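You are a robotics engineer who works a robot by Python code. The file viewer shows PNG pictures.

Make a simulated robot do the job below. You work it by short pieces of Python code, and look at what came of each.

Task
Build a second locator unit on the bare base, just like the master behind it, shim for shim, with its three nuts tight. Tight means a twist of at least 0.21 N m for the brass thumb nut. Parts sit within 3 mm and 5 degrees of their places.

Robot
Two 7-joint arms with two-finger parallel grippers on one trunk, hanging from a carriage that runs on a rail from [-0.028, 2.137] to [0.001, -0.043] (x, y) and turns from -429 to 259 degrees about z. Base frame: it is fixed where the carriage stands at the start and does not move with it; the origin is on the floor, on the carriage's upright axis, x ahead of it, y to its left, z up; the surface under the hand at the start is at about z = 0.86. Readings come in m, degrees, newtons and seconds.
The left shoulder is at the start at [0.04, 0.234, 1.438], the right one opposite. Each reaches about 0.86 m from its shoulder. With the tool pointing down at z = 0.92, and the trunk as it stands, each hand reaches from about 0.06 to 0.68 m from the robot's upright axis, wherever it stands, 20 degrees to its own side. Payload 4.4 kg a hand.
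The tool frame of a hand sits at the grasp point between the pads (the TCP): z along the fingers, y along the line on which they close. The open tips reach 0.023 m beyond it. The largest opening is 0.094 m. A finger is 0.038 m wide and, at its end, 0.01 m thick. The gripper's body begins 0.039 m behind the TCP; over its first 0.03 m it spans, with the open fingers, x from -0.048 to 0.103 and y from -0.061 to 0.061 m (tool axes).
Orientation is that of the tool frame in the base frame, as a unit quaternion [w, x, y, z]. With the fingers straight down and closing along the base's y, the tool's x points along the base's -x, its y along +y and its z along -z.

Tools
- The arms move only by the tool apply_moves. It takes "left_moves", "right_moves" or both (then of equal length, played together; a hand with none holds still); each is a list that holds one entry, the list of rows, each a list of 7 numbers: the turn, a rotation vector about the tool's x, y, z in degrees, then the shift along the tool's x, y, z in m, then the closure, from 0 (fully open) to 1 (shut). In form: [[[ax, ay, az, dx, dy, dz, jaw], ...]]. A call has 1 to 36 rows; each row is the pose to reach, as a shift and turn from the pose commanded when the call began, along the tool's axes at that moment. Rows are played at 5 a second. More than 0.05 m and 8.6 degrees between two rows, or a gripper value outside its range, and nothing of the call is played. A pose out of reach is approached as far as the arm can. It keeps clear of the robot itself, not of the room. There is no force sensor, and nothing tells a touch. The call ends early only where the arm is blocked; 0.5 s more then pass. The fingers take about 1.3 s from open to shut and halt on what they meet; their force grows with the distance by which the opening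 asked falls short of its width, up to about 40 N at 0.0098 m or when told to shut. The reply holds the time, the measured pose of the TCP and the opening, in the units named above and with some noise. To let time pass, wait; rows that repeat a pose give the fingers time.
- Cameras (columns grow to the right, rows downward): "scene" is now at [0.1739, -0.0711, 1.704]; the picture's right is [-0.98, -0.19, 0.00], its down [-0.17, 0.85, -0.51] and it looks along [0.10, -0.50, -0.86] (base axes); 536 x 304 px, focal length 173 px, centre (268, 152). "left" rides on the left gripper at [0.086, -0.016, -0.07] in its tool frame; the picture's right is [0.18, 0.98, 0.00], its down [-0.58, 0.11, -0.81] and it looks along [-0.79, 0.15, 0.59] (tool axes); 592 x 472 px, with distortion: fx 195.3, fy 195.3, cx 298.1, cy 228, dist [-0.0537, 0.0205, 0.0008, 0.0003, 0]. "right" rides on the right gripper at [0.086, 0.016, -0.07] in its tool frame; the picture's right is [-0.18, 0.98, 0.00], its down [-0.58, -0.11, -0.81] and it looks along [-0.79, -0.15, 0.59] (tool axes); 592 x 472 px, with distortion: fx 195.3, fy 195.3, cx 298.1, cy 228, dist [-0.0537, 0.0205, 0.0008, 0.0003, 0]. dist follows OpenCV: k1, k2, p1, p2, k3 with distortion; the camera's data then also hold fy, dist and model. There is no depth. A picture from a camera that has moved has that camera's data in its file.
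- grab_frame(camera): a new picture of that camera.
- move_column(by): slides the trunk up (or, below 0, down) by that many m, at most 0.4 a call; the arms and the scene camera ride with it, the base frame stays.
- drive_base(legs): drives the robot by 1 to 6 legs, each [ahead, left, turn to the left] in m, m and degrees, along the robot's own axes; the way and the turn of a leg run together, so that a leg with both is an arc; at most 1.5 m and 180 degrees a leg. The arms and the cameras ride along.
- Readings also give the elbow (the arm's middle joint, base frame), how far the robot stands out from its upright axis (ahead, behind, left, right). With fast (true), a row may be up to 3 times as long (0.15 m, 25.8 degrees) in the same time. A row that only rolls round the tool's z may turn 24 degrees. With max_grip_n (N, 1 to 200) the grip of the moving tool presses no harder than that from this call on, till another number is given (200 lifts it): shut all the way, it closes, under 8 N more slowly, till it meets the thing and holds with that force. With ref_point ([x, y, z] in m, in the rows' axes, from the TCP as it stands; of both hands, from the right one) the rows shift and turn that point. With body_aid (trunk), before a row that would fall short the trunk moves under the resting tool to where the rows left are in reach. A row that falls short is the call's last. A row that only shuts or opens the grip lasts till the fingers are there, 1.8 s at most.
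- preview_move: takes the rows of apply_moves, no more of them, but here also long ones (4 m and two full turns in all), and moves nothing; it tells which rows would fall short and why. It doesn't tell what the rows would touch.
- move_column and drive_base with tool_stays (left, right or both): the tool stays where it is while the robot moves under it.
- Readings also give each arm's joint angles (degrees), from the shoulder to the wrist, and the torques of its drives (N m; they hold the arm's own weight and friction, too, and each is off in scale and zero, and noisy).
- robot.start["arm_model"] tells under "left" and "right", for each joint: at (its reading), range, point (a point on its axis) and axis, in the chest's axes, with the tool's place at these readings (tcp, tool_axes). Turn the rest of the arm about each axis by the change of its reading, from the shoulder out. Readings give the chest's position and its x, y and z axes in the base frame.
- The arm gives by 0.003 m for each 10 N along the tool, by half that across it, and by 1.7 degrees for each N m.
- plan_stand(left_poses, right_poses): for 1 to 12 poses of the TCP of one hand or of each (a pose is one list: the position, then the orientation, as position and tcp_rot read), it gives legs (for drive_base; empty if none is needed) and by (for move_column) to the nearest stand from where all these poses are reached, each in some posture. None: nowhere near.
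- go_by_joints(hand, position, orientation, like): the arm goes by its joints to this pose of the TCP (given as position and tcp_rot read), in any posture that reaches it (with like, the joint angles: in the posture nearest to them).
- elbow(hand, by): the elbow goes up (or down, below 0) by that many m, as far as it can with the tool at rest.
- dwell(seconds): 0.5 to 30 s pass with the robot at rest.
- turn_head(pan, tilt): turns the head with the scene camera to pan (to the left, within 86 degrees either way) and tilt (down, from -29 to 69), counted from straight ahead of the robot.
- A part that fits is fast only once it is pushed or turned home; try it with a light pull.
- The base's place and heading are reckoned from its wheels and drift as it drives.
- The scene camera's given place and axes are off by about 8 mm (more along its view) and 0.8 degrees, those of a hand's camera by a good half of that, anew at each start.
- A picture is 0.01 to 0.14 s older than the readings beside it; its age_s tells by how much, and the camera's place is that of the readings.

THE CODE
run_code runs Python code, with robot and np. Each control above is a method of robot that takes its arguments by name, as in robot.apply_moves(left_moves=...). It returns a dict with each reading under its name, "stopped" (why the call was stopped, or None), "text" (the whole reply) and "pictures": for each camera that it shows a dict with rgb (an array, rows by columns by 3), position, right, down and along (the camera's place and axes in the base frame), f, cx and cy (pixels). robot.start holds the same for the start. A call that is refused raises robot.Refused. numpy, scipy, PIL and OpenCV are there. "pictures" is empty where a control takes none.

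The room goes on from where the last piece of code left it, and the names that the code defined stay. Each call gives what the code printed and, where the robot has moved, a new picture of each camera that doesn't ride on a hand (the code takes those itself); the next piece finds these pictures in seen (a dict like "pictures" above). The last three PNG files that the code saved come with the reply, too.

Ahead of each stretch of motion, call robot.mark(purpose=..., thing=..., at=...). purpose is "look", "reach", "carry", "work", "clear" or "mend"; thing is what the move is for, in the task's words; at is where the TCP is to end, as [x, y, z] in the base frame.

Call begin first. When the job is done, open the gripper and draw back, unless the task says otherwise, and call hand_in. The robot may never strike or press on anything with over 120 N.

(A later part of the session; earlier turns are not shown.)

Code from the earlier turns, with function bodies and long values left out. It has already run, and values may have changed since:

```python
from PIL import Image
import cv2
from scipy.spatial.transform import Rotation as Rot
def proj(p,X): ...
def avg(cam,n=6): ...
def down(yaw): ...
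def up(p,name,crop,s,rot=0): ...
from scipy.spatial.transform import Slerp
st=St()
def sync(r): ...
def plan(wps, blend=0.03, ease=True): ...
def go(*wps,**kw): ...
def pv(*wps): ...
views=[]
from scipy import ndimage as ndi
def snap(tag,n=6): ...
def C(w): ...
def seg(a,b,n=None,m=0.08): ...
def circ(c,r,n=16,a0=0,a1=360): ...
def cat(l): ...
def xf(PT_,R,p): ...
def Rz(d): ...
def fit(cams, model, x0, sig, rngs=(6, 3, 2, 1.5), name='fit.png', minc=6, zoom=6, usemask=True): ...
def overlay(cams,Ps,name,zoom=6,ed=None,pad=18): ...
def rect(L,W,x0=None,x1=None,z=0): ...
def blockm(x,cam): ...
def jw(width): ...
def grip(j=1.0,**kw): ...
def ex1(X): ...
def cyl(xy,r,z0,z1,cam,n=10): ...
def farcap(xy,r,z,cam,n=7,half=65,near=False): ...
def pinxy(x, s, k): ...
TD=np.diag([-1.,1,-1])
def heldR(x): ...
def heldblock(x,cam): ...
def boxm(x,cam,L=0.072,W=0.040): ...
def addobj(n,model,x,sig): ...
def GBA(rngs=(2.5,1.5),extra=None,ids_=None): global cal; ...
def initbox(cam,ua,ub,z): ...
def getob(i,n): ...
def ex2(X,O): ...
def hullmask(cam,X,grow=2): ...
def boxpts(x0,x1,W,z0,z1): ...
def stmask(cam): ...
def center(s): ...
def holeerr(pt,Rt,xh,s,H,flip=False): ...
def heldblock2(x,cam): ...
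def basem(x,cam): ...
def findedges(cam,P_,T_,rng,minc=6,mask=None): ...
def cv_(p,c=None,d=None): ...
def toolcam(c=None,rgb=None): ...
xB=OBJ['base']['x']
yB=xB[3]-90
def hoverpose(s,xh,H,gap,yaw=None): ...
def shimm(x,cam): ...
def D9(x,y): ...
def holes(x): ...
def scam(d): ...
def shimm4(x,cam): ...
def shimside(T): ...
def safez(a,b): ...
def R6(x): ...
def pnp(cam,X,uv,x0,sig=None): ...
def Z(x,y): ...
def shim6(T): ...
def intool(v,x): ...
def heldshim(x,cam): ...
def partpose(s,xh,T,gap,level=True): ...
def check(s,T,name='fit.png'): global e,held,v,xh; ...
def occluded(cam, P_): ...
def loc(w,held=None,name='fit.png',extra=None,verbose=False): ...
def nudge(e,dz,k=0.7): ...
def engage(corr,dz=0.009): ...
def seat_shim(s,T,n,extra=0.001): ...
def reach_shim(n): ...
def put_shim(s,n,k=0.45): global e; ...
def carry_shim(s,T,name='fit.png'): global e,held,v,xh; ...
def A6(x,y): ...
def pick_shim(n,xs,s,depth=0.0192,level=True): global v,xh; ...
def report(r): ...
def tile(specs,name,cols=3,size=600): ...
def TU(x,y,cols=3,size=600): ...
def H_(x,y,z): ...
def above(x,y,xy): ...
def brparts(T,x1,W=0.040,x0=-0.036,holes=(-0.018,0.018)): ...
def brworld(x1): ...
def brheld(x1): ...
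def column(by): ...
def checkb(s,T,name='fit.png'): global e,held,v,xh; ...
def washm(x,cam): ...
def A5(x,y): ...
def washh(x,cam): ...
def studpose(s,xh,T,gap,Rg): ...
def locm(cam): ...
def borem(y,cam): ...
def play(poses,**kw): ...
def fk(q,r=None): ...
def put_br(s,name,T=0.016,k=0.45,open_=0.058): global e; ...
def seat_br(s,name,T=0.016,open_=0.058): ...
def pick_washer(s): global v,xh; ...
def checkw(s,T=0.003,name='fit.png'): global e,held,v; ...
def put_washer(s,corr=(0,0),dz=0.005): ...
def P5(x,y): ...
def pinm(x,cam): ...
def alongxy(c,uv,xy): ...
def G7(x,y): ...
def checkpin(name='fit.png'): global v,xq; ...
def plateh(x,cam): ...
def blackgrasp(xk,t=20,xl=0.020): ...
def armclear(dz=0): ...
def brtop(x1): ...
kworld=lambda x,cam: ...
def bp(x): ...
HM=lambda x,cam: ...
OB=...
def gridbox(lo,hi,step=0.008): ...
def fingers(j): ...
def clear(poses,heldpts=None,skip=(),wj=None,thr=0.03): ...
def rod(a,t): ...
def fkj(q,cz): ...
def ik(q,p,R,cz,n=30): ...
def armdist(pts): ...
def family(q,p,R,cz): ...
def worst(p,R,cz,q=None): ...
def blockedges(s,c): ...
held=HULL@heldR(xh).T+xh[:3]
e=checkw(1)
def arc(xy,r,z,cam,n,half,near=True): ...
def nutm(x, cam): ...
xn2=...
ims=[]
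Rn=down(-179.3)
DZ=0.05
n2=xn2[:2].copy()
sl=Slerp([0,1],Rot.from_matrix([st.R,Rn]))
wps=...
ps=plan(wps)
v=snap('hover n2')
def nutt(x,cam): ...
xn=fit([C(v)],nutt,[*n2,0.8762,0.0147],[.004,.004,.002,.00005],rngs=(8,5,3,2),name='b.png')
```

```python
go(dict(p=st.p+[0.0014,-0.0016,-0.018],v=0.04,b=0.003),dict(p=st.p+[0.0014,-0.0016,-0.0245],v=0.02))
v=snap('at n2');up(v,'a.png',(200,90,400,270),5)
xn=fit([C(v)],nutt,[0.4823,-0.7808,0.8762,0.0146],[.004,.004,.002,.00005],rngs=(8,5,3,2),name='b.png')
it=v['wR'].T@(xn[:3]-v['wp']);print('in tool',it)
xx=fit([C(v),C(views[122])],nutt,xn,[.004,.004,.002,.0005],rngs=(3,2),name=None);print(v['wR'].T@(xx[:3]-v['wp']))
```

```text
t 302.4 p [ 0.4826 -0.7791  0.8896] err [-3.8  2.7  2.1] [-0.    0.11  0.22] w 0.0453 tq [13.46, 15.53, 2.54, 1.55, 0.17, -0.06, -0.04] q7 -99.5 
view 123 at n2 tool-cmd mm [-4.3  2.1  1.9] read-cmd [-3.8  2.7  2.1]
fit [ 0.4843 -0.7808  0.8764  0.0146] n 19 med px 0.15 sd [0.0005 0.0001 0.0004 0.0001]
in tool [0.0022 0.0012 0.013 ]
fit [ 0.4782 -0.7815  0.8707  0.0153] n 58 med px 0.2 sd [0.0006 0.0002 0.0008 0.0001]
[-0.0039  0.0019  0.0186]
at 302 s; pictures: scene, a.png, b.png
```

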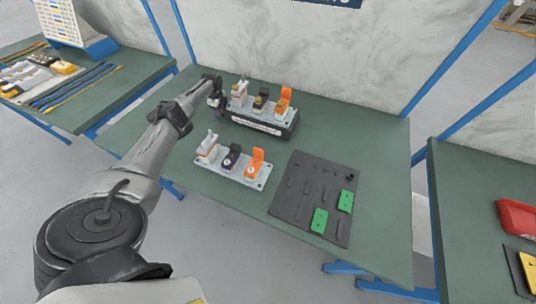

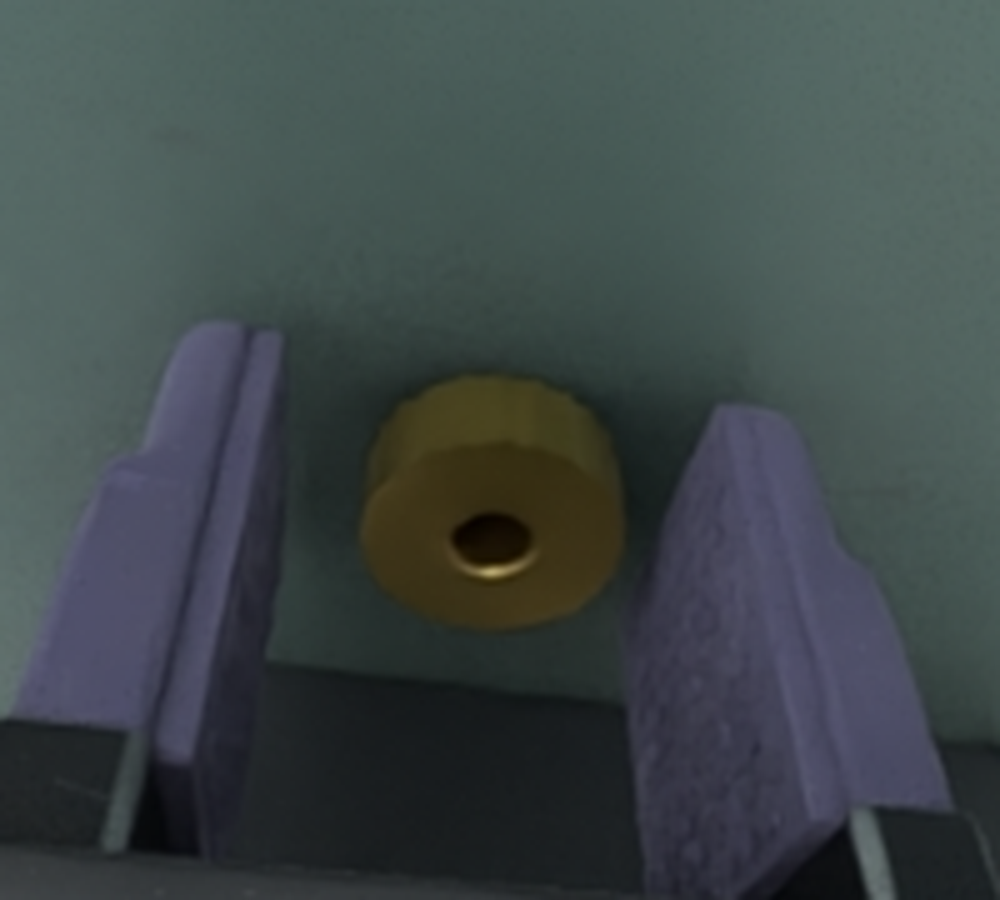

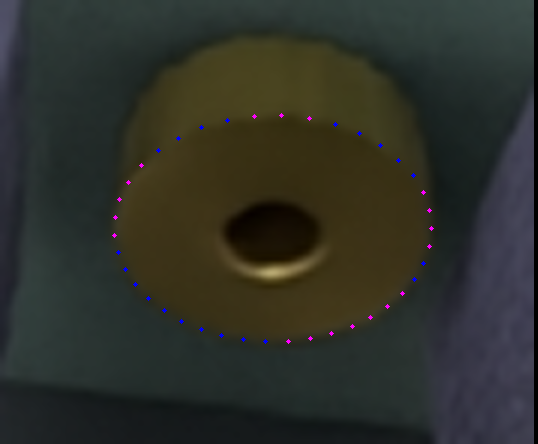

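```python
robot.mark(purpose='carry',thing='brass thumb nut',at=[*pinxy(xB,2,0).tolist(),0.99])
p1=st.p+[0.0014,-0.0007,0]
play([(p1,st.R,st.jaw),(p1,st.R,1.0)])
v=snap('grip n2');up(v,'a.png',(200,90,400,270),5)
def nuth(x,cam): # centre of top face in tool, tilts, R
    Rl=TD@Rot.from_euler('yx',[x[3],x[4]],degrees=True).as_matrix()
    return xf(cat([circ((0,0,0),x[5],40),circ((0,0,-0.012),x[5],14,125,235)]),Rl,np.array(x[:3]))
zt=v['wp'][2]-0.8763;print(zt)
xh=fit([toolcam(rgb=v['rgb'])],nuth,[0.0005,0,zt,0,0,0.0147],[.003,.001,.0003,.3,.3,.0004],rngs=(5,3,2,1.5),name='b.png',minc=3)
```

```text
t 303.3 p [ 0.483  -0.7798  0.8905] err [-4.8  2.7  3. ] [-0.    0.11  0.33] w 0.0282 tq [13.52, 15.67, 2.31, 1.9, 0.2, -0.17, -0.04] q7 -100.7 
view 124 grip n2 tool-cmd mm [-5.   1.6  2.1] read-cmd [-4.8  2.7  3. ]
0.013334997176321028
fit [-0.0075  0.001   0.0201  0.0234 -0.0017  0.0158] n 42 med px 0.23 sd [0.0016 0.0003 0.0016 0.2794 0.2726 0.0004]
at 303 s; pictures: scene, a.png, b.png
```

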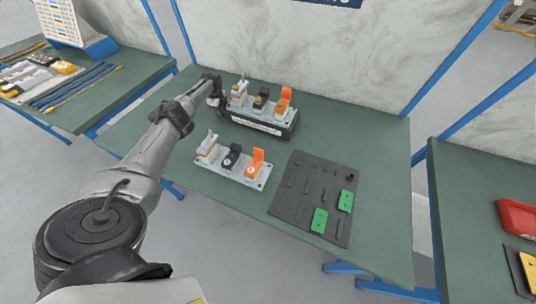

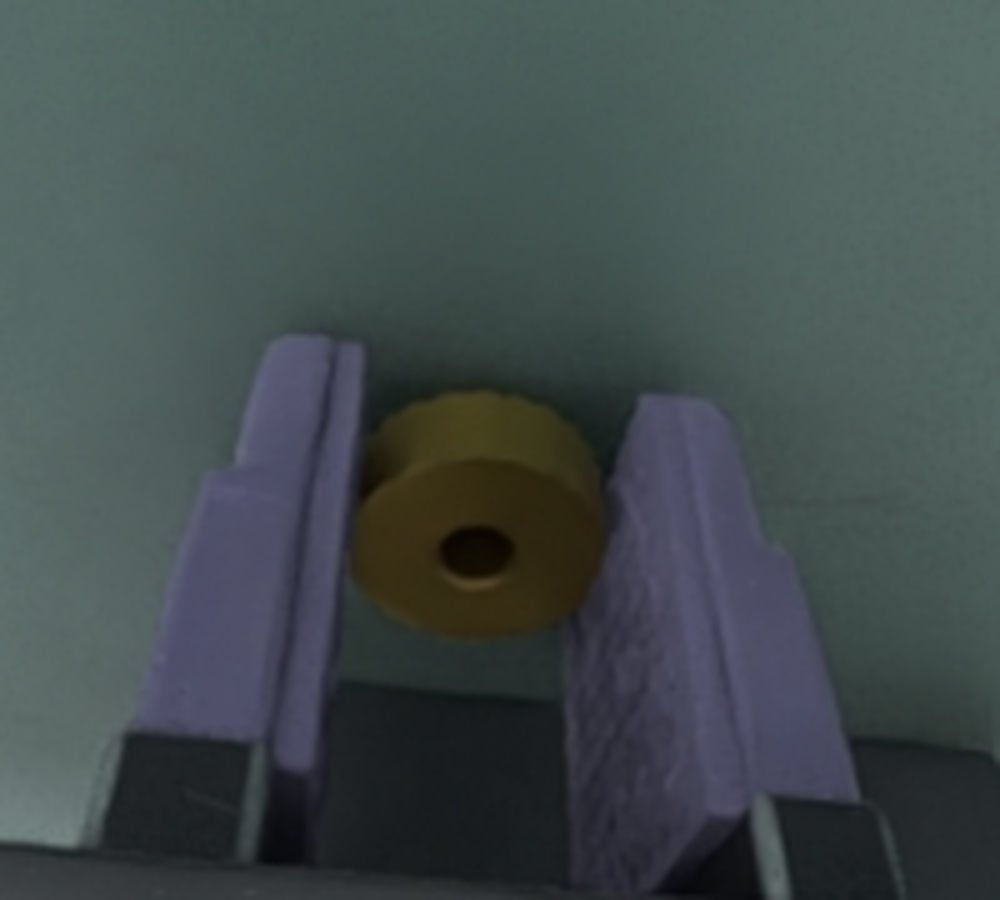

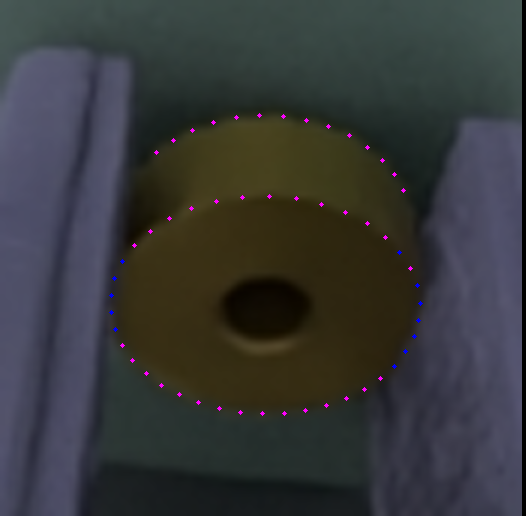

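```python
def mknuth(zt,pitch=0):
    def m(x,cam): # x,y,tilt y,tilt x,R,hh
        Rl=TD@Rot.from_euler('yx',[x[2],x[3]],degrees=True).as_matrix()
        return xf(cat([circ((0,0,0),x[4],40),circ((0,0,-x[5]),x[4],14,125,235)]),Rl,np.array([x[0],x[1],zt]))
    return m
for z in (0.0123,0.0133,0.0143):
    xq=fit([toolcam(rgb=v['rgb'])],mknuth(z),[0.0005,0,0,0,0.0147,0.011],[.003,.001,.05,.05,.0005,.002],rngs=(5,3,2,1.5),name='b.png' if z==0.0133 else None,minc=3)
print(toolcam()['position'])
```

```text
fit [ 0.0005 -0.0003  0.0067  0.0005  0.0144  0.0106] n 42 med px 0.15 sd [0.0001 0.0001 0.0505 0.0499 0.0001 0.0002]
fit [-0.0005 -0.0001  0.0068  0.0002  0.0146  0.0108] n 42 med px 0.16 sd [0.0001 0.0001 0.0505 0.0499 0.0001 0.0002]
fit [-0.0015  0.      0.0061  0.0004  0.0148  0.0109] n 42 med px 0.15 sd [0.0001 0.0001 0.0504 0.0499 0.0001 0.0002]
[ 0.0786 -0.0137 -0.0642]
at 303 s; pictures: b.png
```

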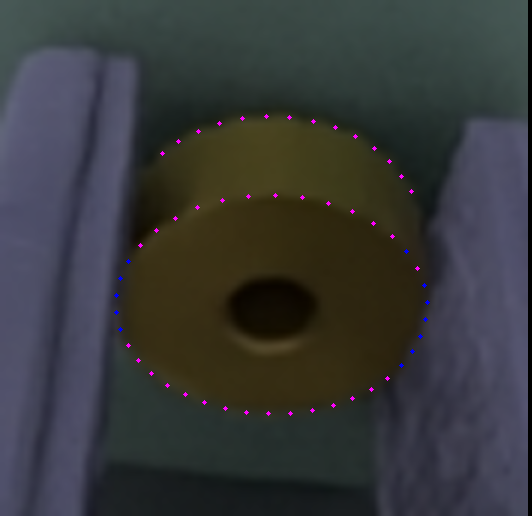

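```python
xh=np.array([-0.0005,0,0.0133]);NH=0.018
nutpts=gridbox([-0.015,-0.015,0.0133],[0.015,0.015,0.0133+NH])
Rg=down(yB);pg=studpose(2,xh,NH,0.004,Rg)+[0.001,0,0];print(pg)
sl=Slerp([0,1],Rot.from_matrix([st.R,Rg]))
wps=[dict(p=st.p+[0.004,0.002,0.06],v=0.12,b=0.02),dict(p=[0.47,-0.67,1.05],R=sl(0.15).as_matrix(),b=0.05),dict(p=[0.33,-0.55,1.065],R=sl(0.7).as_matrix(),b=0.05),dict(p=[0.17,-0.505,1.05],R=Rg,b=0.025),dict(p=pg+[0,0,0.02],v=0.12,b=0.01),dict(p=pg,v=0.05)]
ps=plan(wps);clear(ps,nutpts,wj=0.03);r=pv(*wps)
for i in range(0,len(ps),2): print(i,ps[i][0].round(3),worst(ps[i][0],ps[i][1],1.2437))
```

```text
[ 0.1534 -0.5038  1.0008]
22 rows; near: {('body', 'ped'): (0.0085, 0), ('body', 'mbase'): (0.0199, 0), ('fing', 'bench'): (0.0111, 0), ('fing', 'stud2'): (0.0135, 21), ('held', 'bench'): (0.0034, 0), ('held', 'pin0'): (0.0246, 10), ('held', 's2'): (0.0245, 21), ('held', 'stud2'): (0.0035, 21)}
22 rows: every row is in reach
0 [ 0.488 -0.782  0.893] {'n': 53, 'worst': (0.077, 'm0'), 'best': (0.091, 'm0'), 'q3': (-143, 143)}
2 [ 0.491 -0.781  0.933] {'n': 55, 'worst': (0.088, 'm0'), 'best': (0.107, 'm0'), 'q3': (-145, 144)}
4 [ 0.483 -0.735  0.99 ] {'n': 64, 'worst': (0.069, 'stud0'), 'best': (0.139, 'm0'), 'q3': (-144, 143)}
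6 [ 0.463 -0.671  1.042] {'n': 36, 'worst': (0.193, 'm0'), 'best': (0.193, 'm0'), 'q3': (-146, -24)}
8 [ 0.428 -0.634  1.054] {'n': 38, 'worst': (0.199, 'pin0'), 'best': (0.214, 'm0'), 'q3': (-146, -32)}
10 [ 0.387 -0.599  1.059] {'n': 38, 'worst': (0.191, 'pin0'), 'best': (0.217, 'pin0'), 'q3': (-144, -34)}
12 [ 0.344 -0.564  1.063] {'n': 37, 'worst': (0.199, 'pin0'), 'best': (0.22, 'pin0'), 'q3': (-142, -33)}
14 [ 0.276 -0.535  1.06 ] {'n': 36, 'worst': (0.217, 'pin0'), 'best': (0.232, 'pin0'), 'q3': (-146, -23)}
16 [ 0.194 -0.512  1.052] {'n': 26, 'worst': (0.162, 'stud0'), 'best': (0.233, 'nose2'), 'q3': (-141, -1)}
18 [ 0.154 -0.504  1.02 ] {'n': 23, 'worst': (0.135, 'stud0'), 'best': (0.203, 'nose2'), 'q3': (-141, -15)}
20 [ 0.153 -0.504  1.003] {'n': 24, 'worst': (0.121, 'stud0'), 'best': (0.187, 'nose2'), 'q3': (-142, -12)}
at 303 s; pictures: scene
```

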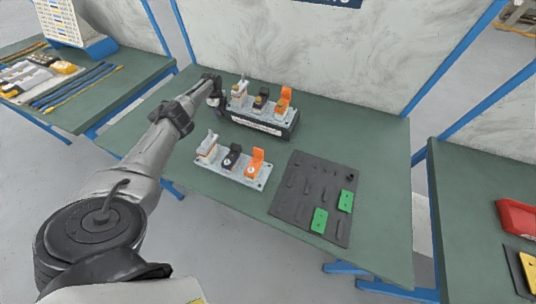

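```python
wps[0]=dict(p=st.p+[0.004,0.002,0.095],v=0.15,b=0.03)
r=pv(*wps);assert 'every row' in r['text']
go(*wps);print(st.r['left_joint angles'])
def checkn(s,zt,pitch=0,name='b.png'):
    global v,e,held,xq,xh
    v=snap('nut over st%d'%s)
    xq=fit([toolcam(rgb=v['rgb'])],mknuth(zt),[xh[0],xh[1],pitch,0,0.0146,0.0108],[.002,.001,1,.5,.0001,.0002],rngs=(4,2,1.5),name=name,minc=3)
    xh=np.array([xq[0],xq[1],zt]);Rl=TD@Rot.from_euler('yx',[pitch,0],degrees=True).as_matrix()
    held=boxpts(-.015,.015,.03,-NH,0)@Rl.T+xh
    pt,Rt=loc(v,held,name=None);q=pt+Rt@(xh+Rl@[0,0,-NH]);e=q[:2]-pinxy(xB,s,0);gap=q[2]-xB[2]-xB[13+2*s]
    print(' off mm',(e*1000).round(2),'gap',round(gap*1000,1),'nut top z',round((pt+Rt@xh)[2],4));return gap
checkn(2,0.0133);up(v,'a.png',(100,0,500,320),3)
```

```text
22 rows: every row is in reach
t 308.2 p [ 0.1494 -0.5008  1.0021] err [-4.   3.   1.3] [ 0.24 -0.08 -0.07] w 0.0283 tq [10.44, 13.2, 4.97, 1.55, 0.16, -0.03, -0.03] q7 80.2 
[26.1, 69.5, -33.4, 134.0, 73.1, -98.7, 80.2]
view 125 nut over st2 tool-cmd mm [-4.2  2.9  1.1] read-cmd [-4.   3.   1.3]
fit [-0.0007 -0.0003  0.5561  0.1537  0.0146  0.0109] n 49 med px 0.13 sd [0.0001 0.0001 0.435  0.3795 0.0001 0.0001]
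loc n 123 med px 0.14 vis-cmd mm [-4.6  3.2  0.5] rot [ 0.21 -0.01 -0.09] blk [ 0.1  0.2  0.3 -0.5 -0.  -0.1]
 off mm [-2.8   3.07] gap 4.5 nut top z 0.988
at 308 s; pictures: scene, b.png, a.png
```

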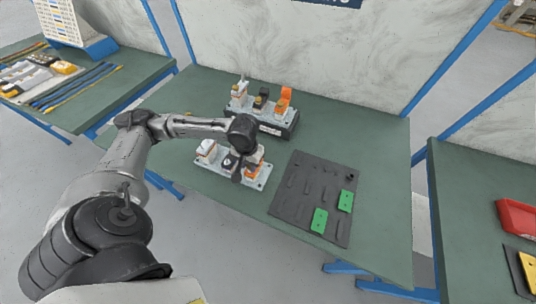

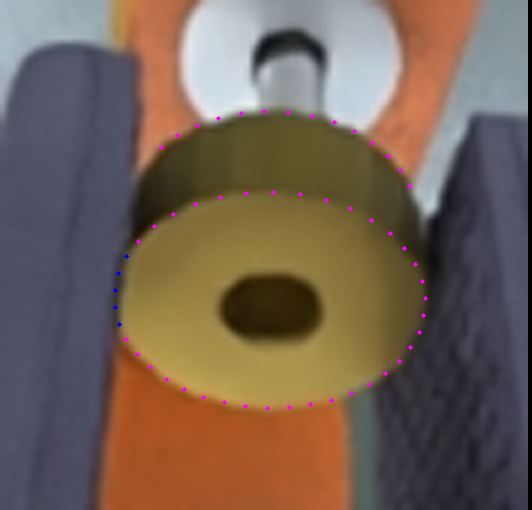

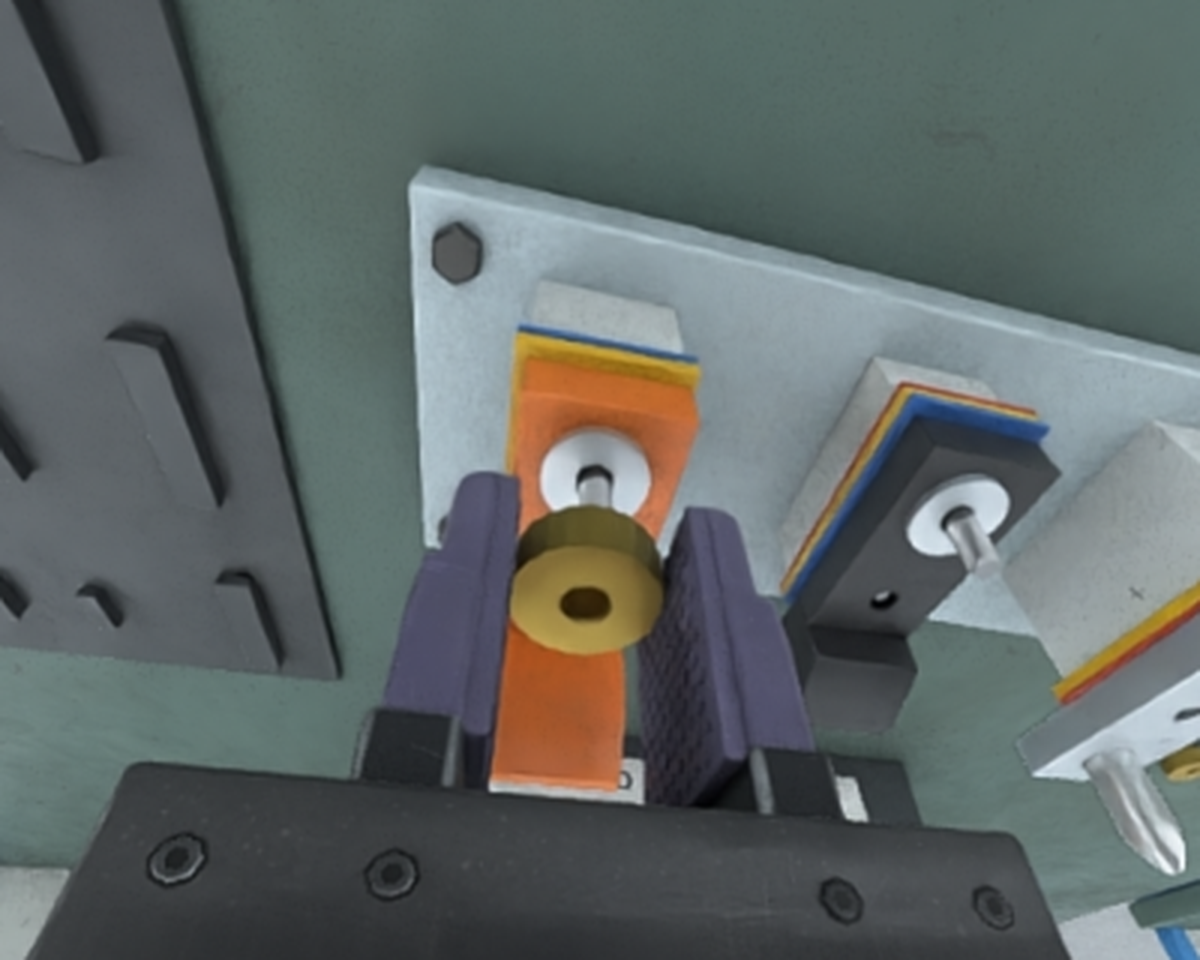

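```python
go(dict(p=st.p+np.r_[-e*0.8,-0.002],v=0.015))
checkn(2,0.0133)
```

```text
t 308.9 p [ 0.1519 -0.5029  1.0014] err [-3.7  3.4  2.6] [ 0.24 -0.08 -0.07] w 0.0283 tq [11.01, 13.13, 5.05, 1.31, 0.27, -0.08, -0.11] q7 79.6 
view 126 nut over st2 tool-cmd mm [-4.3  3.   2.1] read-cmd [-3.7  3.4  2.6]
fit [-0.0008 -0.0003  0.6088  0.0985  0.0146  0.0109] n 49 med px 0.11 sd [0.0001 0.0001 0.4332 0.3722 0.0001 0.0001]
loc n 121 med px 0.13 vis-cmd mm [-5.3  3.1  0.9] rot [ 0.22  0.01 -0.1 ] blk [ 0.2  0.2  0.2 -0.5  0.1 -0.1]
 off mm [-1.34  0.47] gap 2.9 nut top z 0.9864
at 309 s; pictures: scene, b.png
```

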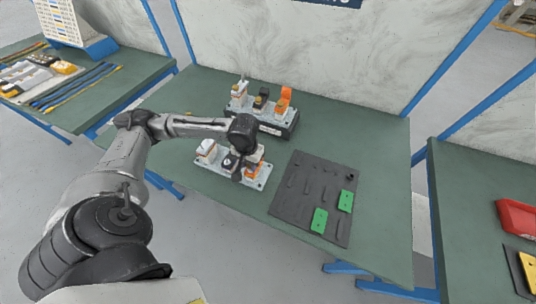

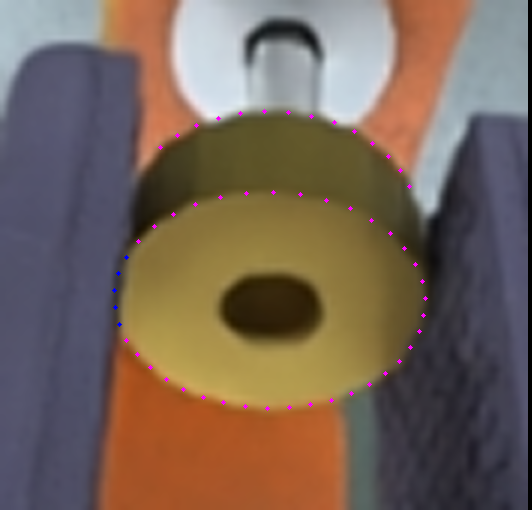

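```python
engage([0.0011,-0.0003],0.0065)
checkn(2,0.0133)
```

```text
t 310.0 p [ 0.1518 -0.5026  0.9955] err [-4.9  4.   3.2] [ 0.24 -0.08 -0.07] w 0.0283 tq [9.85, 13.67, 4.61, 0.6, 0.03, -0.17, -0.12] q7 79.2 
view 127 nut over st2 tool-cmd mm [-5.7  2.7  3. ] read-cmd [-4.9  4.   3.2]
fit [-0.0008 -0.0003  0.5234  0.1302  0.0146  0.0109] n 49 med px 0.14 sd [0.0001 0.0001 0.4434 0.3929 0.0001 0.0001]
loc n 123 med px 0.14 vis-cmd mm [-5.   2.9  2.1] rot [ 0.2  -0.03 -0.1 ] blk [ 0.   0.3  0.4 -0.5  0.1 -0.1]
 off mm [ 0.07 -0.  ] gap -2.4 nut top z 0.9811
at 310 s; pictures: scene, b.png
```

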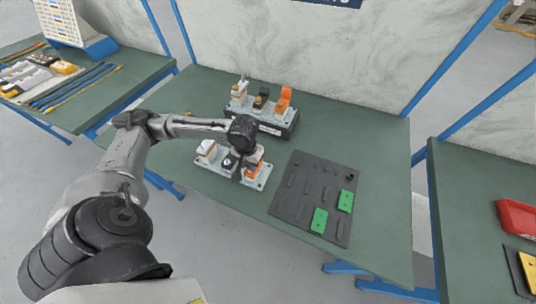

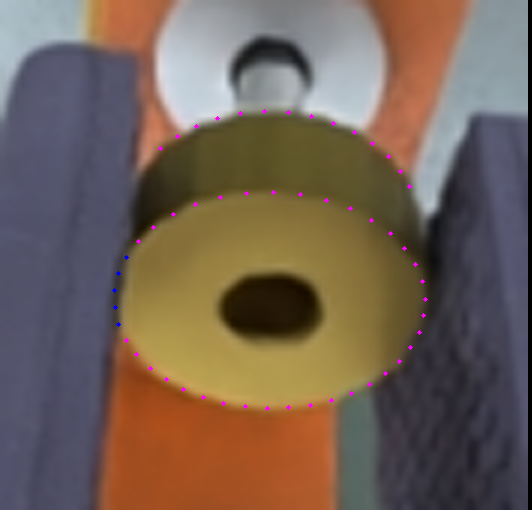

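```python
go(dict(p=st.p+[0,0,-0.003],v=0.015))
checkn(2,0.0133)
```

```text
t 310.8 p [ 0.1522 -0.502   0.9912] err [-4.5  4.6  1.9] [ 0.32  0.   -0.07] w 0.0283 tq [10.23, 13.19, 4.77, 1.1, 0.21, -0.47, -0.07] q7 79.1 
view 128 nut over st2 tool-cmd mm [-4.5  4.4  2.5] read-cmd [-4.5  4.6  1.9]
fit [-0.0008 -0.0003  0.4564  0.0619  0.0146  0.0109] n 49 med px 0.2 sd [0.0001 0.0001 0.4686 0.3922 0.0001 0.0002]
loc n 123 med px 0.14 vis-cmd mm [-4.8  3.5  1.8] rot [ 0.2   0.09 -0.12] blk [-0.   0.3  0.  -0.5  0.1 -0.1]
 off mm [0.16 0.49] gap -5.7 nut top z 0.9778
at 311 s; pictures: scene, b.png
```

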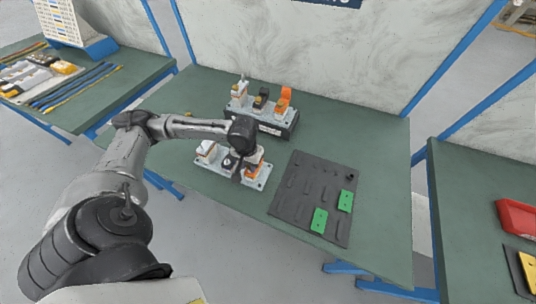

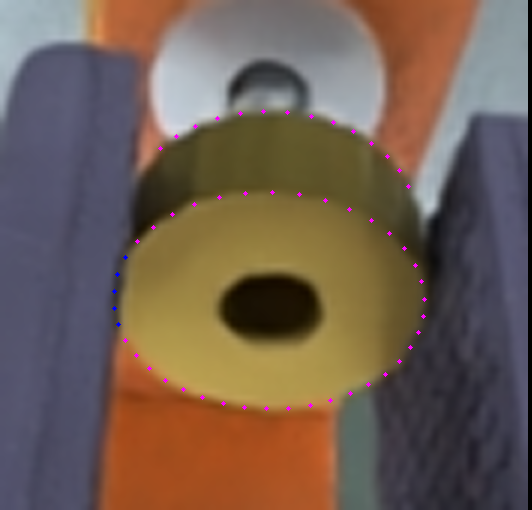

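```python
g0=-0.0057
for k in range(4):
    go(dict(p=st.p+[0,0,-0.0035],v=0.018))
    g=checkn(2,0.0133)
    if g0-g<0.0022: break
    g0=g
```

```text
t 311.5 p [ 0.1527 -0.5032  0.9878] err [-4.   3.4  2. ] [ 0.    0.   -0.07] w 0.0283 tq [10.38, 13.18, 4.93, 1.67, 0.11, -0.14, -0.03] q7 79.2 
view 129 nut over st2 tool-cmd mm [-4.9  3.2  2.1] read-cmd [-4.   3.4  2. ]
fit [-0.0008 -0.0003  0.2068  0.2061  0.0146  0.0112] n 48 med px 0.25 sd [0.0001 0.0001 0.4818 0.4233 0.0001 0.0003]
loc n 121 med px 0.14 vis-cmd mm [-4.9  3.4  1.9] rot [-0.07 -0.01 -0.12] blk [-0.2  0.3  0.1 -0.6  0.2 -0.2]
 off mm [0.19 0.29] gap -9.1 nut top z 0.9744
t 312.2 p [ 0.1527 -0.5037  0.9838] err [-4.   2.9  1.5] [ 0.    0.   -0.07] w 0.0283 tq [10.4, 12.81, 4.97, 1.62, 0.17, -0.03, -0.1] q7 79.0 
view 130 nut over st2 tool-cmd mm [-4.5  2.4  1.8] read-cmd [-4.   2.9  1.5]
fit [-0.0008 -0.0002  0.1365  0.3833  0.0146  0.0111] n 49 med px 0.24 sd [0.0001 0.0001 0.4636 0.4741 0.0001 0.0002]
loc n 114 med px 0.18 vis-cmd mm [-4.9  3.2  1.2] rot [-0.1   0.   -0.11] blk [ 0.1  0.3  0.3 -0.5  0.  -0.2]
 off mm [0.21 0.08] gap -13.3 nut top z 0.9702
t 312.9 p [ 0.1515 -0.5034  0.9806] err [-5.2  3.2  1.8] [ 0.08  0.08 -0.23] w 0.0283 tq [10.34, 13.54, 4.87, -0.01, -0.24, -0.39, -0.02] q7 78.7 
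view 131 nut over st2 tool-cmd mm [-6.   3.1  2.2] read-cmd [-5.2  3.2  1.8]
fit [-0.0006 -0.0002  0.1716  0.1683  0.0146  0.011 ] n 47 med px 0.22 sd [0.0001 0.0001 0.4573 0.4071 0.0001 0.0002]
loc n 112 med px 0.14 vis-cmd mm [-5.5  3.4  1.7] rot [ 0.03  0.08 -0.17] blk [ 0.1  0.2  0.1 -0.5  0.1 -0. ]
 off mm [-0.45  0.53] gap -16.3 nut top z 0.9672
t 313.5 p [ 0.1516 -0.5033  0.9805] err [-5.1  3.3  5.2] [-0.08  0.24 -0.23] w 0.0283 tq [8.02, 13.82, 3.14, -1.14, -0.5, -0.55, -0.08] q7 78.8 
view 132 nut over st2 tool-cmd mm [-5.9  3.1  5.7] read-cmd [-5.1  3.3  5.2]
fit [-0.0006 -0.0002  0.1148  0.1945  0.0146  0.0109] n 47 med px 0.17 sd [0.0001 0.0001 0.4548 0.4158 0.0001 0.0002]
loc n 110 med px 0.14 vis-cmd mm [-5.4  3.5  5.2] rot [-0.02  0.16 -0.19] blk [ 0.   0.2  0.1 -0.6  0.1 -0. ]
 off mm [-0.36  0.6 ] gap -16.3 nut top z 0.9672
at 314 s; pictures: scene, b.png
```

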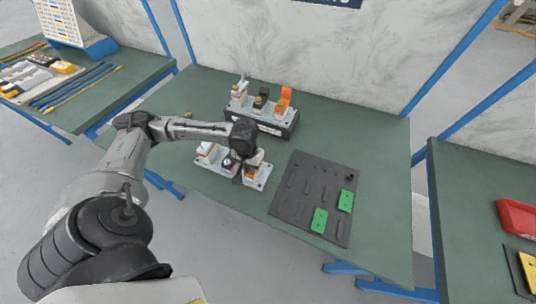

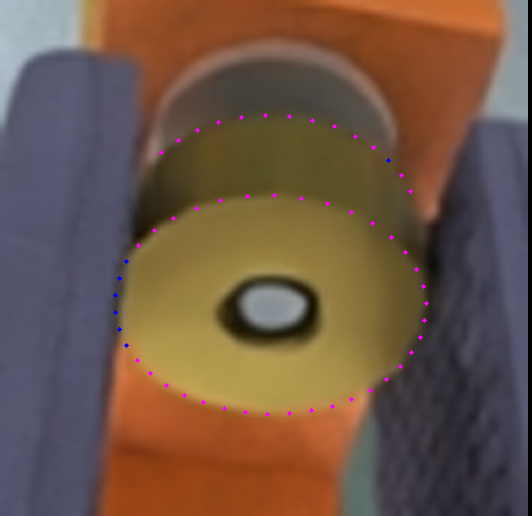

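```python
def prof(total,vmax=23.0):
    # eased roll: list of cumulative angles
    a=abs(total);n=int(np.ceil(a/vmax+1.0-1e-9))
    w_=np.ones(n);
    if n>2: w_[0]=w_[-1]=0.5
    return np.sign(total)*np.cumsum(w_)/w_.sum()*a
def rollrows(rws,**kw):
    # rws: (angle about tool z, world shift, jaw)
    R0,p0=st.R.copy(),st.p.copy()
    r=robot.apply_moves(left_moves=[[[0.,0.,float(a),*map(float,R0.T@np.array(d,float)),float(j)] for a,d,j in rws]],**kw)
    a,d,j=rws[-1];st.R=R0@Rot.from_euler('z',a,degrees=True).as_matrix();st.p=p0+d;st.jaw=j;st.r=r
    ex=report(r)
    if r['stopped'] or any('reach' in l or 'short' in l or 'block' in l for l in ex):
        sync(r);raise RuntimeError('stopped: '+str(r['stopped'])+str(ex))
    print('   ',[l for l in r['text'].split('\n') if 'allow' in l],r['left_joint angles'])
    return r
print([l for l in st.r['text'].split('\n') if 'allow' in l])
robot.mark(purpose='work',thing='brass thumb nut',at=[*pinxy(xB,2,0).tolist(),0.976])
A=prof(240)
rollrows([(a,np.array([0,0,0.0015*min(1,a/60)]),1.0) for a in A])
v=snap('turn1');up(v,'a.png',(0,0,592,472),2)
xq=fit([toolcam(rgb=v['rgb'])],mknuth(0.0133),[xh[0],xh[1],0,0,0.0146,0.0108],[.002,.001,1,.5,.0001,.0002],rngs=(4,2,1.5),name='b.png',minc=3)
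pt,Rt=loc(v,held,name='fit.png');print('nut top',pt+Rt@[xq[0],xq[1],0.0133],pinxy(xB,2,0))
```

```text
["left joints allow a turn about the tool's z of: [250.0, -100.0]"]
t 316.3 p [ 0.1508 -0.5027  0.9801] err [-5.9  3.9  3.3] [0.   0.   0.24] w 0.0283 tq [10.43, 13.33, 4.3, 0.04, -0.13, -0.49, -0.08] q7 -158.7 
    ["left joints allow a turn about the tool's z of: [10.0, -340.0]"] [36.8, 74.1, -50.9, 132.7, 71.8, -89.3, -158.7]
view 133 turn1 tool-cmd mm [-5.8  3.7  3.3] read-cmd [-5.9  3.9  3.3]
fit [-0.0005 -0.0002  0.297   0.1928  0.0145  0.011 ] n 49 med px 0.16 sd [0.0001 0.0001 0.4751 0.4048 0.0001 0.0002]
loc n 47 med px 0.3 vis-cmd mm [-5.8  2.1  2.3] rot [-0.12  0.01  0.16] blk [-0.1  0.3  0.4 -0.3  0.8  0.7]
nut top [ 0.1516 -0.5044  0.9658] [ 0.1514 -0.5043]
at 316 s; pictures: scene, a.png, b.png, fit.png
```

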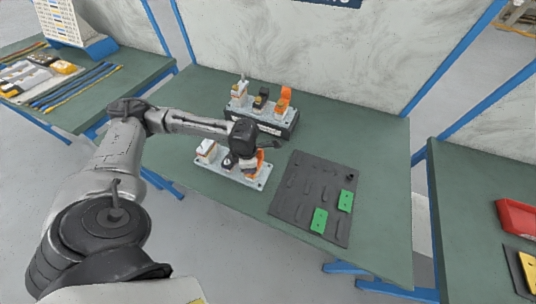

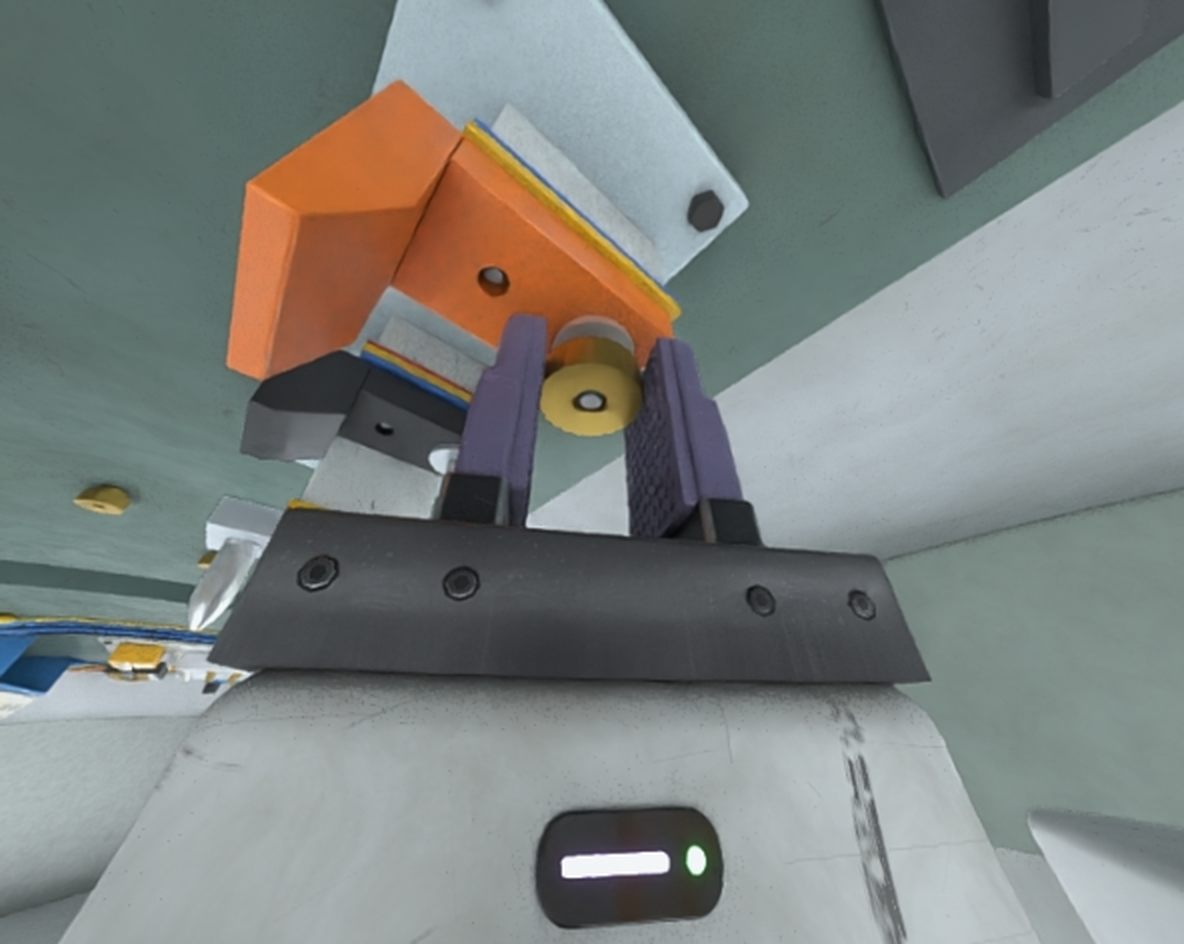

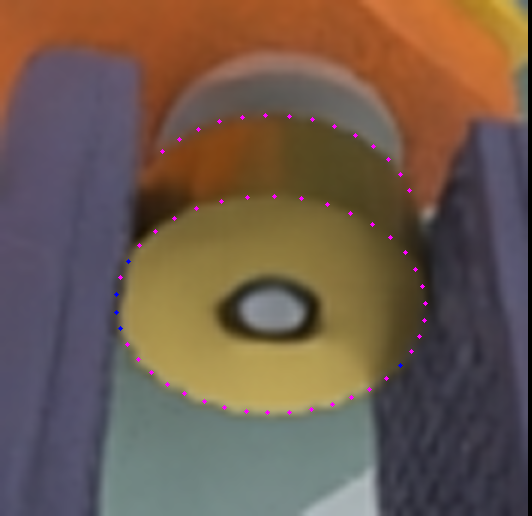

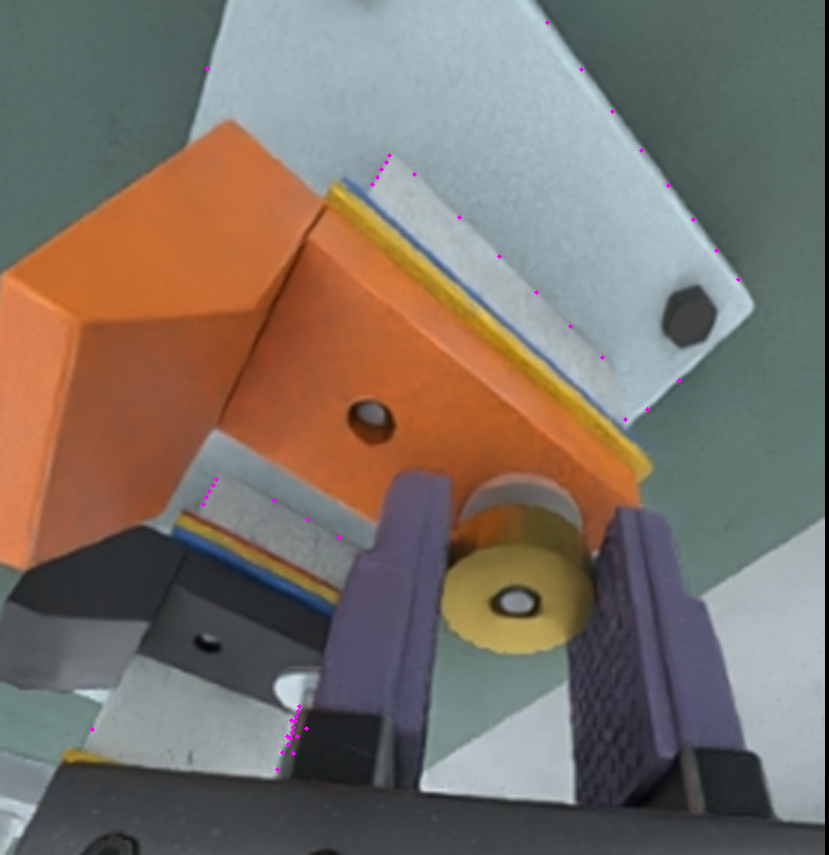

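```python
JO=jw(0.040);JL=jw(0.0245);PITCH=0.00125
def stroke(back,fwd,shift=(0,0,0),jg=None):
    jg=JL if jg is None else jg;shift=np.array(shift,float)
    B=prof(-back);F=prof(fwd)
    rws=[(0,np.zeros(3),JO)]+[(a,shift*a/B[-1],JO) for a in B]+[(-back,shift,jg)]+[(-back+a,shift+[0,0,-PITCH*a/360],jg) for a in F]
    assert len(rws)<=36,len(rws)
    return rollrows(rws)
def gauge(tag,name='b.png'):
    global v,xq
    v=snap(tag);up(v,name,(255,150,337,232),8)
    return v
stroke(320,320,shift=(0.0005,-0.0003,0))
gauge('turn2');up(v,'a.png',(0,0,592,472),2)
```

```text
t 324.9 p [ 0.152  -0.5047  0.9777] err [-5.2  2.2  2. ] [ 0.19  0.17 -0.09] w 0.0294 tq [11.85, 12.51, 5.57, 0.52, -0.32, -0.2, -0.09] q7 -159.2 
    ["left joints allow a turn about the tool's z of: [10.0, -340.0]"] [36.6, 74.3, -50.8, 132.6, 72.1, -89.0, -159.2]
view 134 turn2 tool-cmd mm [-5.5  2.9  1.8] read-cmd [-5.2  2.2  2. ]
at 325 s; pictures: scene, b.png, a.png
```

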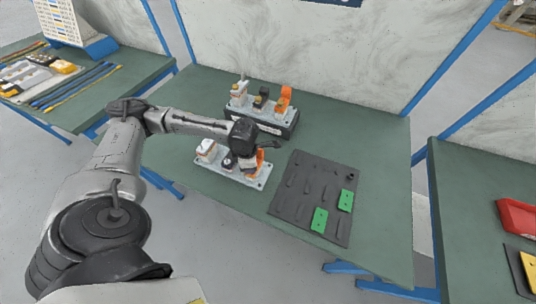

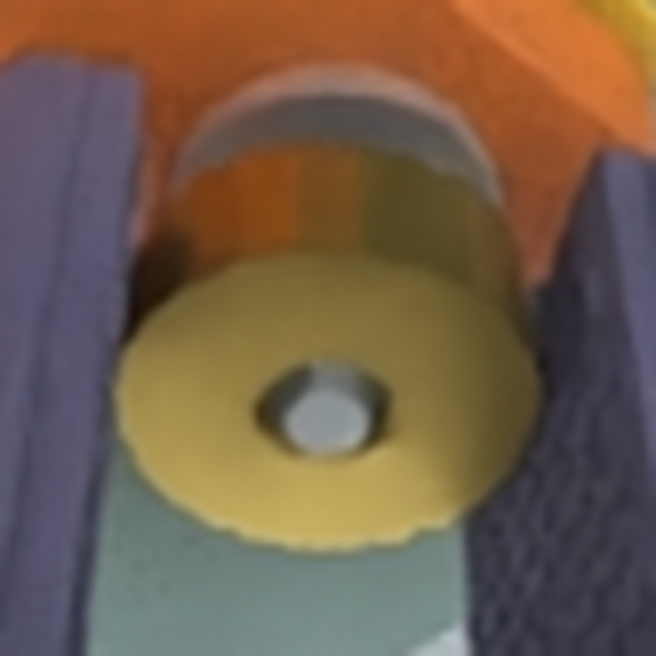

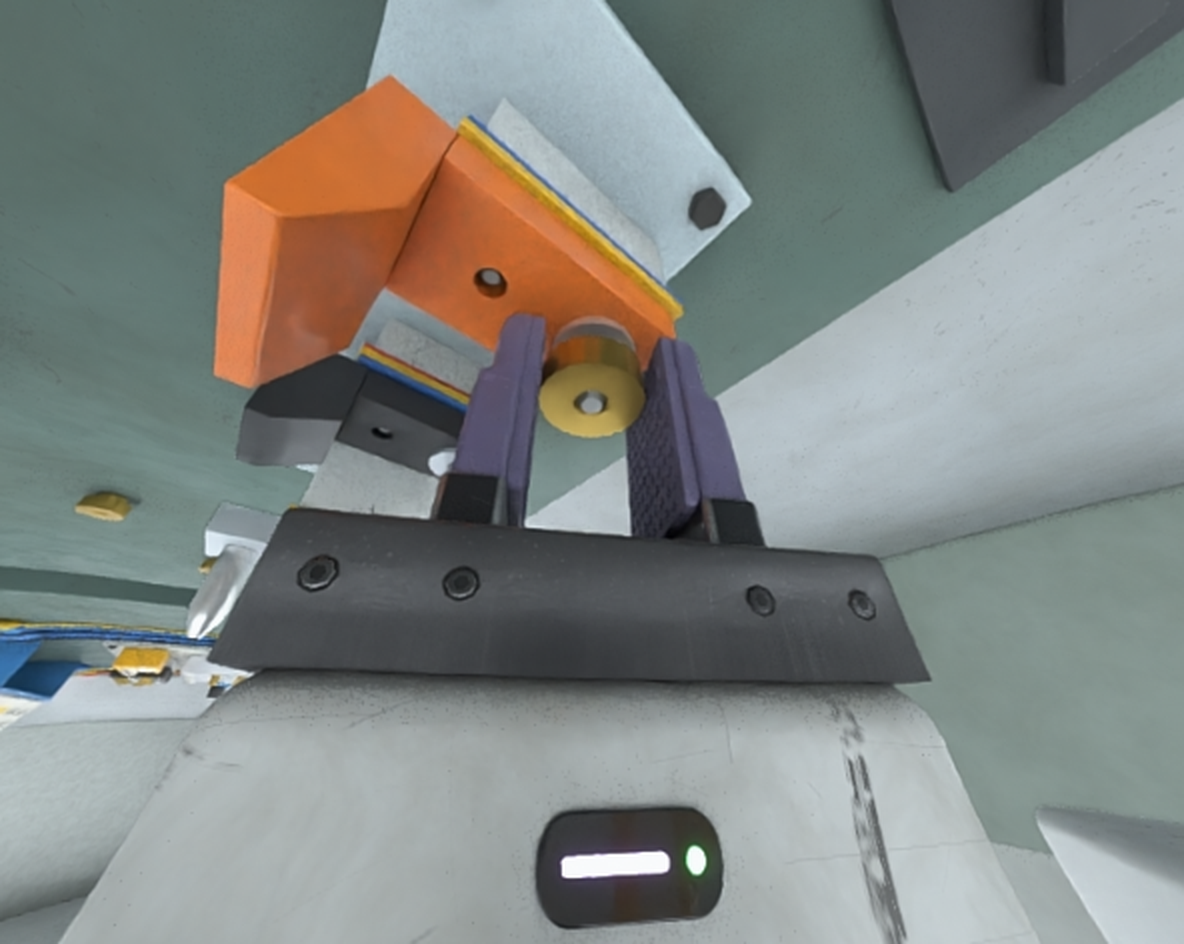

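```python
def tiph(w,zt=0.0125,name=None):
    c=toolcam(rgb=w['rgb'])
    x=fit([c],mknuth(zt),[0,0,0,0,0.0146,0.011],[.003,.002,.3,.3,.0003,.0002],rngs=(5,3,2,1.5),name=None,minc=3)
    # grey tip blob
    uv=proj(c,np.array([[x[0],x[1],zt-0.001]]))[0];im=cv2.resize(w['rgb'][int(uv[1])-14:int(uv[1])+15,int(uv[0])-14:int(uv[0])+15].astype(np.float32),None,fx=8,fy=8,interpolation=cv2.INTER_CUBIC)
    grey=(im[...,2]>0.85*im[...,0]);b=im[...,2]*grey;thr=0.72*np.percentile(b[b>0],90) if grey.any() else 999
    lab,n=ndi.label(ndi.binary_opening(b>thr,iterations=6))
    if n==0: return None
    k=1+np.argmax(ndi.sum(lab>0,lab,range(1,n+1)));ys,xs=np.nonzero(lab==k)
    far=(np.percentile(ys,99.5)+0.5)/8-0.5+int(uv[1])-14
    hs=np.linspace(-0.004,0.008,121);vv=[proj(c,circ((x[0],x[1],zt-h),0.0029,36)[0])[:,1].max() for h in hs]
    h=np.interp(far,vv,hs);print('tip above nut top mm',round(h*1000,2));return h
for i in (132,133,134): tiph(views[i])
```

```text
fit [ 0.0002 -0.0004 -0.0009  0.0765  0.0145  0.011 ] n 47 med px 0.14 sd [0.0001 0.0001 0.2647 0.279  0.0001 0.0001]
tip above nut top mm -1.57
fit [ 0.0003 -0.0004  0.0156  0.1048  0.0143  0.0111] n 49 med px 0.15 sd [0.0001 0.0001 0.2661 0.2872 0.0001 0.0001]
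tip above nut top mm -1.18
fit [ 0.0001  0.0001  0.1541 -0.0471  0.0148  0.0111] n 50 med px 0.19 sd [0.0001 0.0001 0.306  0.2679 0.0001 0.0001]
tip above nut top mm 0.32
at 325 s; pictures: none, as the robot has not moved
```

```python
T0=-0.08
for k in range(2):
    r=stroke(320,320);gauge('turn');h=tiph(v)
    if abs(r['left_joint torques'][6]-T0)>0.12: break
```

```text
t 332.9 p [ 0.1506 -0.5032  0.9768] err [-6.6  3.7  2.2] [ 0.11  0.03 -0.23] w 0.0286 tq [10.64, 14.41, 4.54, 0.49, 0.07, -0.84, -0.14] q7 -159.3 
    ["left joints allow a turn about the tool's z of: [10.0, -340.0]"] [36.7, 74.0, -51.2, 132.3, 71.7, -89.0, -159.3]
view 135 turn tool-cmd mm [-7.1  3.1  1.8] read-cmd [-6.6  3.7  2.2]
fit [-0.0026  0.     -0.0573  0.0061  0.0147  0.0157] n 50 med px 0.13 sd [0.0001 0.0001 0.2701 0.2571 0.0001 0.0002]
tip above nut top mm 1.43
t 341.0 p [ 0.1514 -0.5028  0.9762] err [-5.8  4.1  2.7] [ 0.22  0.06 -0.09] w 0.0286 tq [9.85, 13.34, 4.14, -0.03, -0.14, -0.44, -0.1] q7 -159.1 
    ["left joints allow a turn about the tool's z of: [10.0, -340.0]"] [36.9, 74.1, -51.4, 132.3, 71.9, -88.8, -159.1]
view 136 turn tool-cmd mm [-5.9  3.7  2.9] read-cmd [-5.8  4.1  2.7]
fit [-0.0006 -0.0002 -0.137  -0.0858  0.0145  0.0145] n 50 med px 0.19 sd [0.0001 0.0001 0.3011 0.274  0.0001 0.0002]
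tip above nut top mm 2.26
at 341 s; pictures: scene, b.png
```

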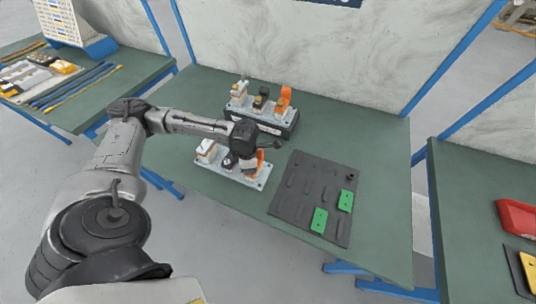

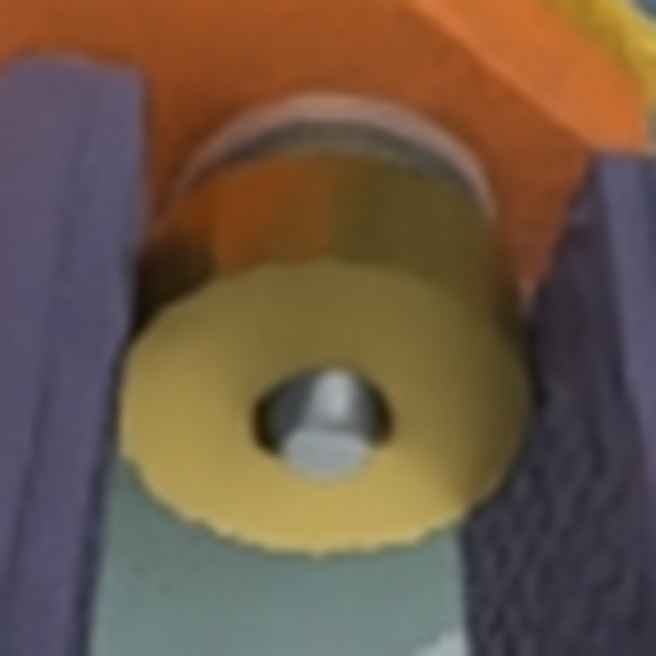

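```python
r=stroke(320,320,shift=(0.0006,-0.0005,0));gauge('turn');h=tiph(v)
```

```text
t 349.3 p [ 0.1526 -0.5018  0.975 ] err [-5.2  5.6  2.6] [ 0.19  0.17 -0.23] w 0.0291 tq [11.03, 12.71, 4.9, -0.37, -0.26, -0.61, -0.22] q7 -159.4 
    ["left joints allow a turn about the tool's z of: [10.0, -340.0]"] [36.6, 74.5, -51.5, 132.4, 71.8, -88.2, -159.4]
view 137 turn tool-cmd mm [-5.6  4.9  2.6] read-cmd [-5.2  5.6  2.6]
fit [ 0.0004  0.     -0.4563 -0.1204  0.0147  0.0142] n 48 med px 0.23 sd [0.0001 0.0001 0.6231 0.2824 0.0001 0.0003]
tip above nut top mm 3.18
at 349 s; pictures: scene, b.png
```

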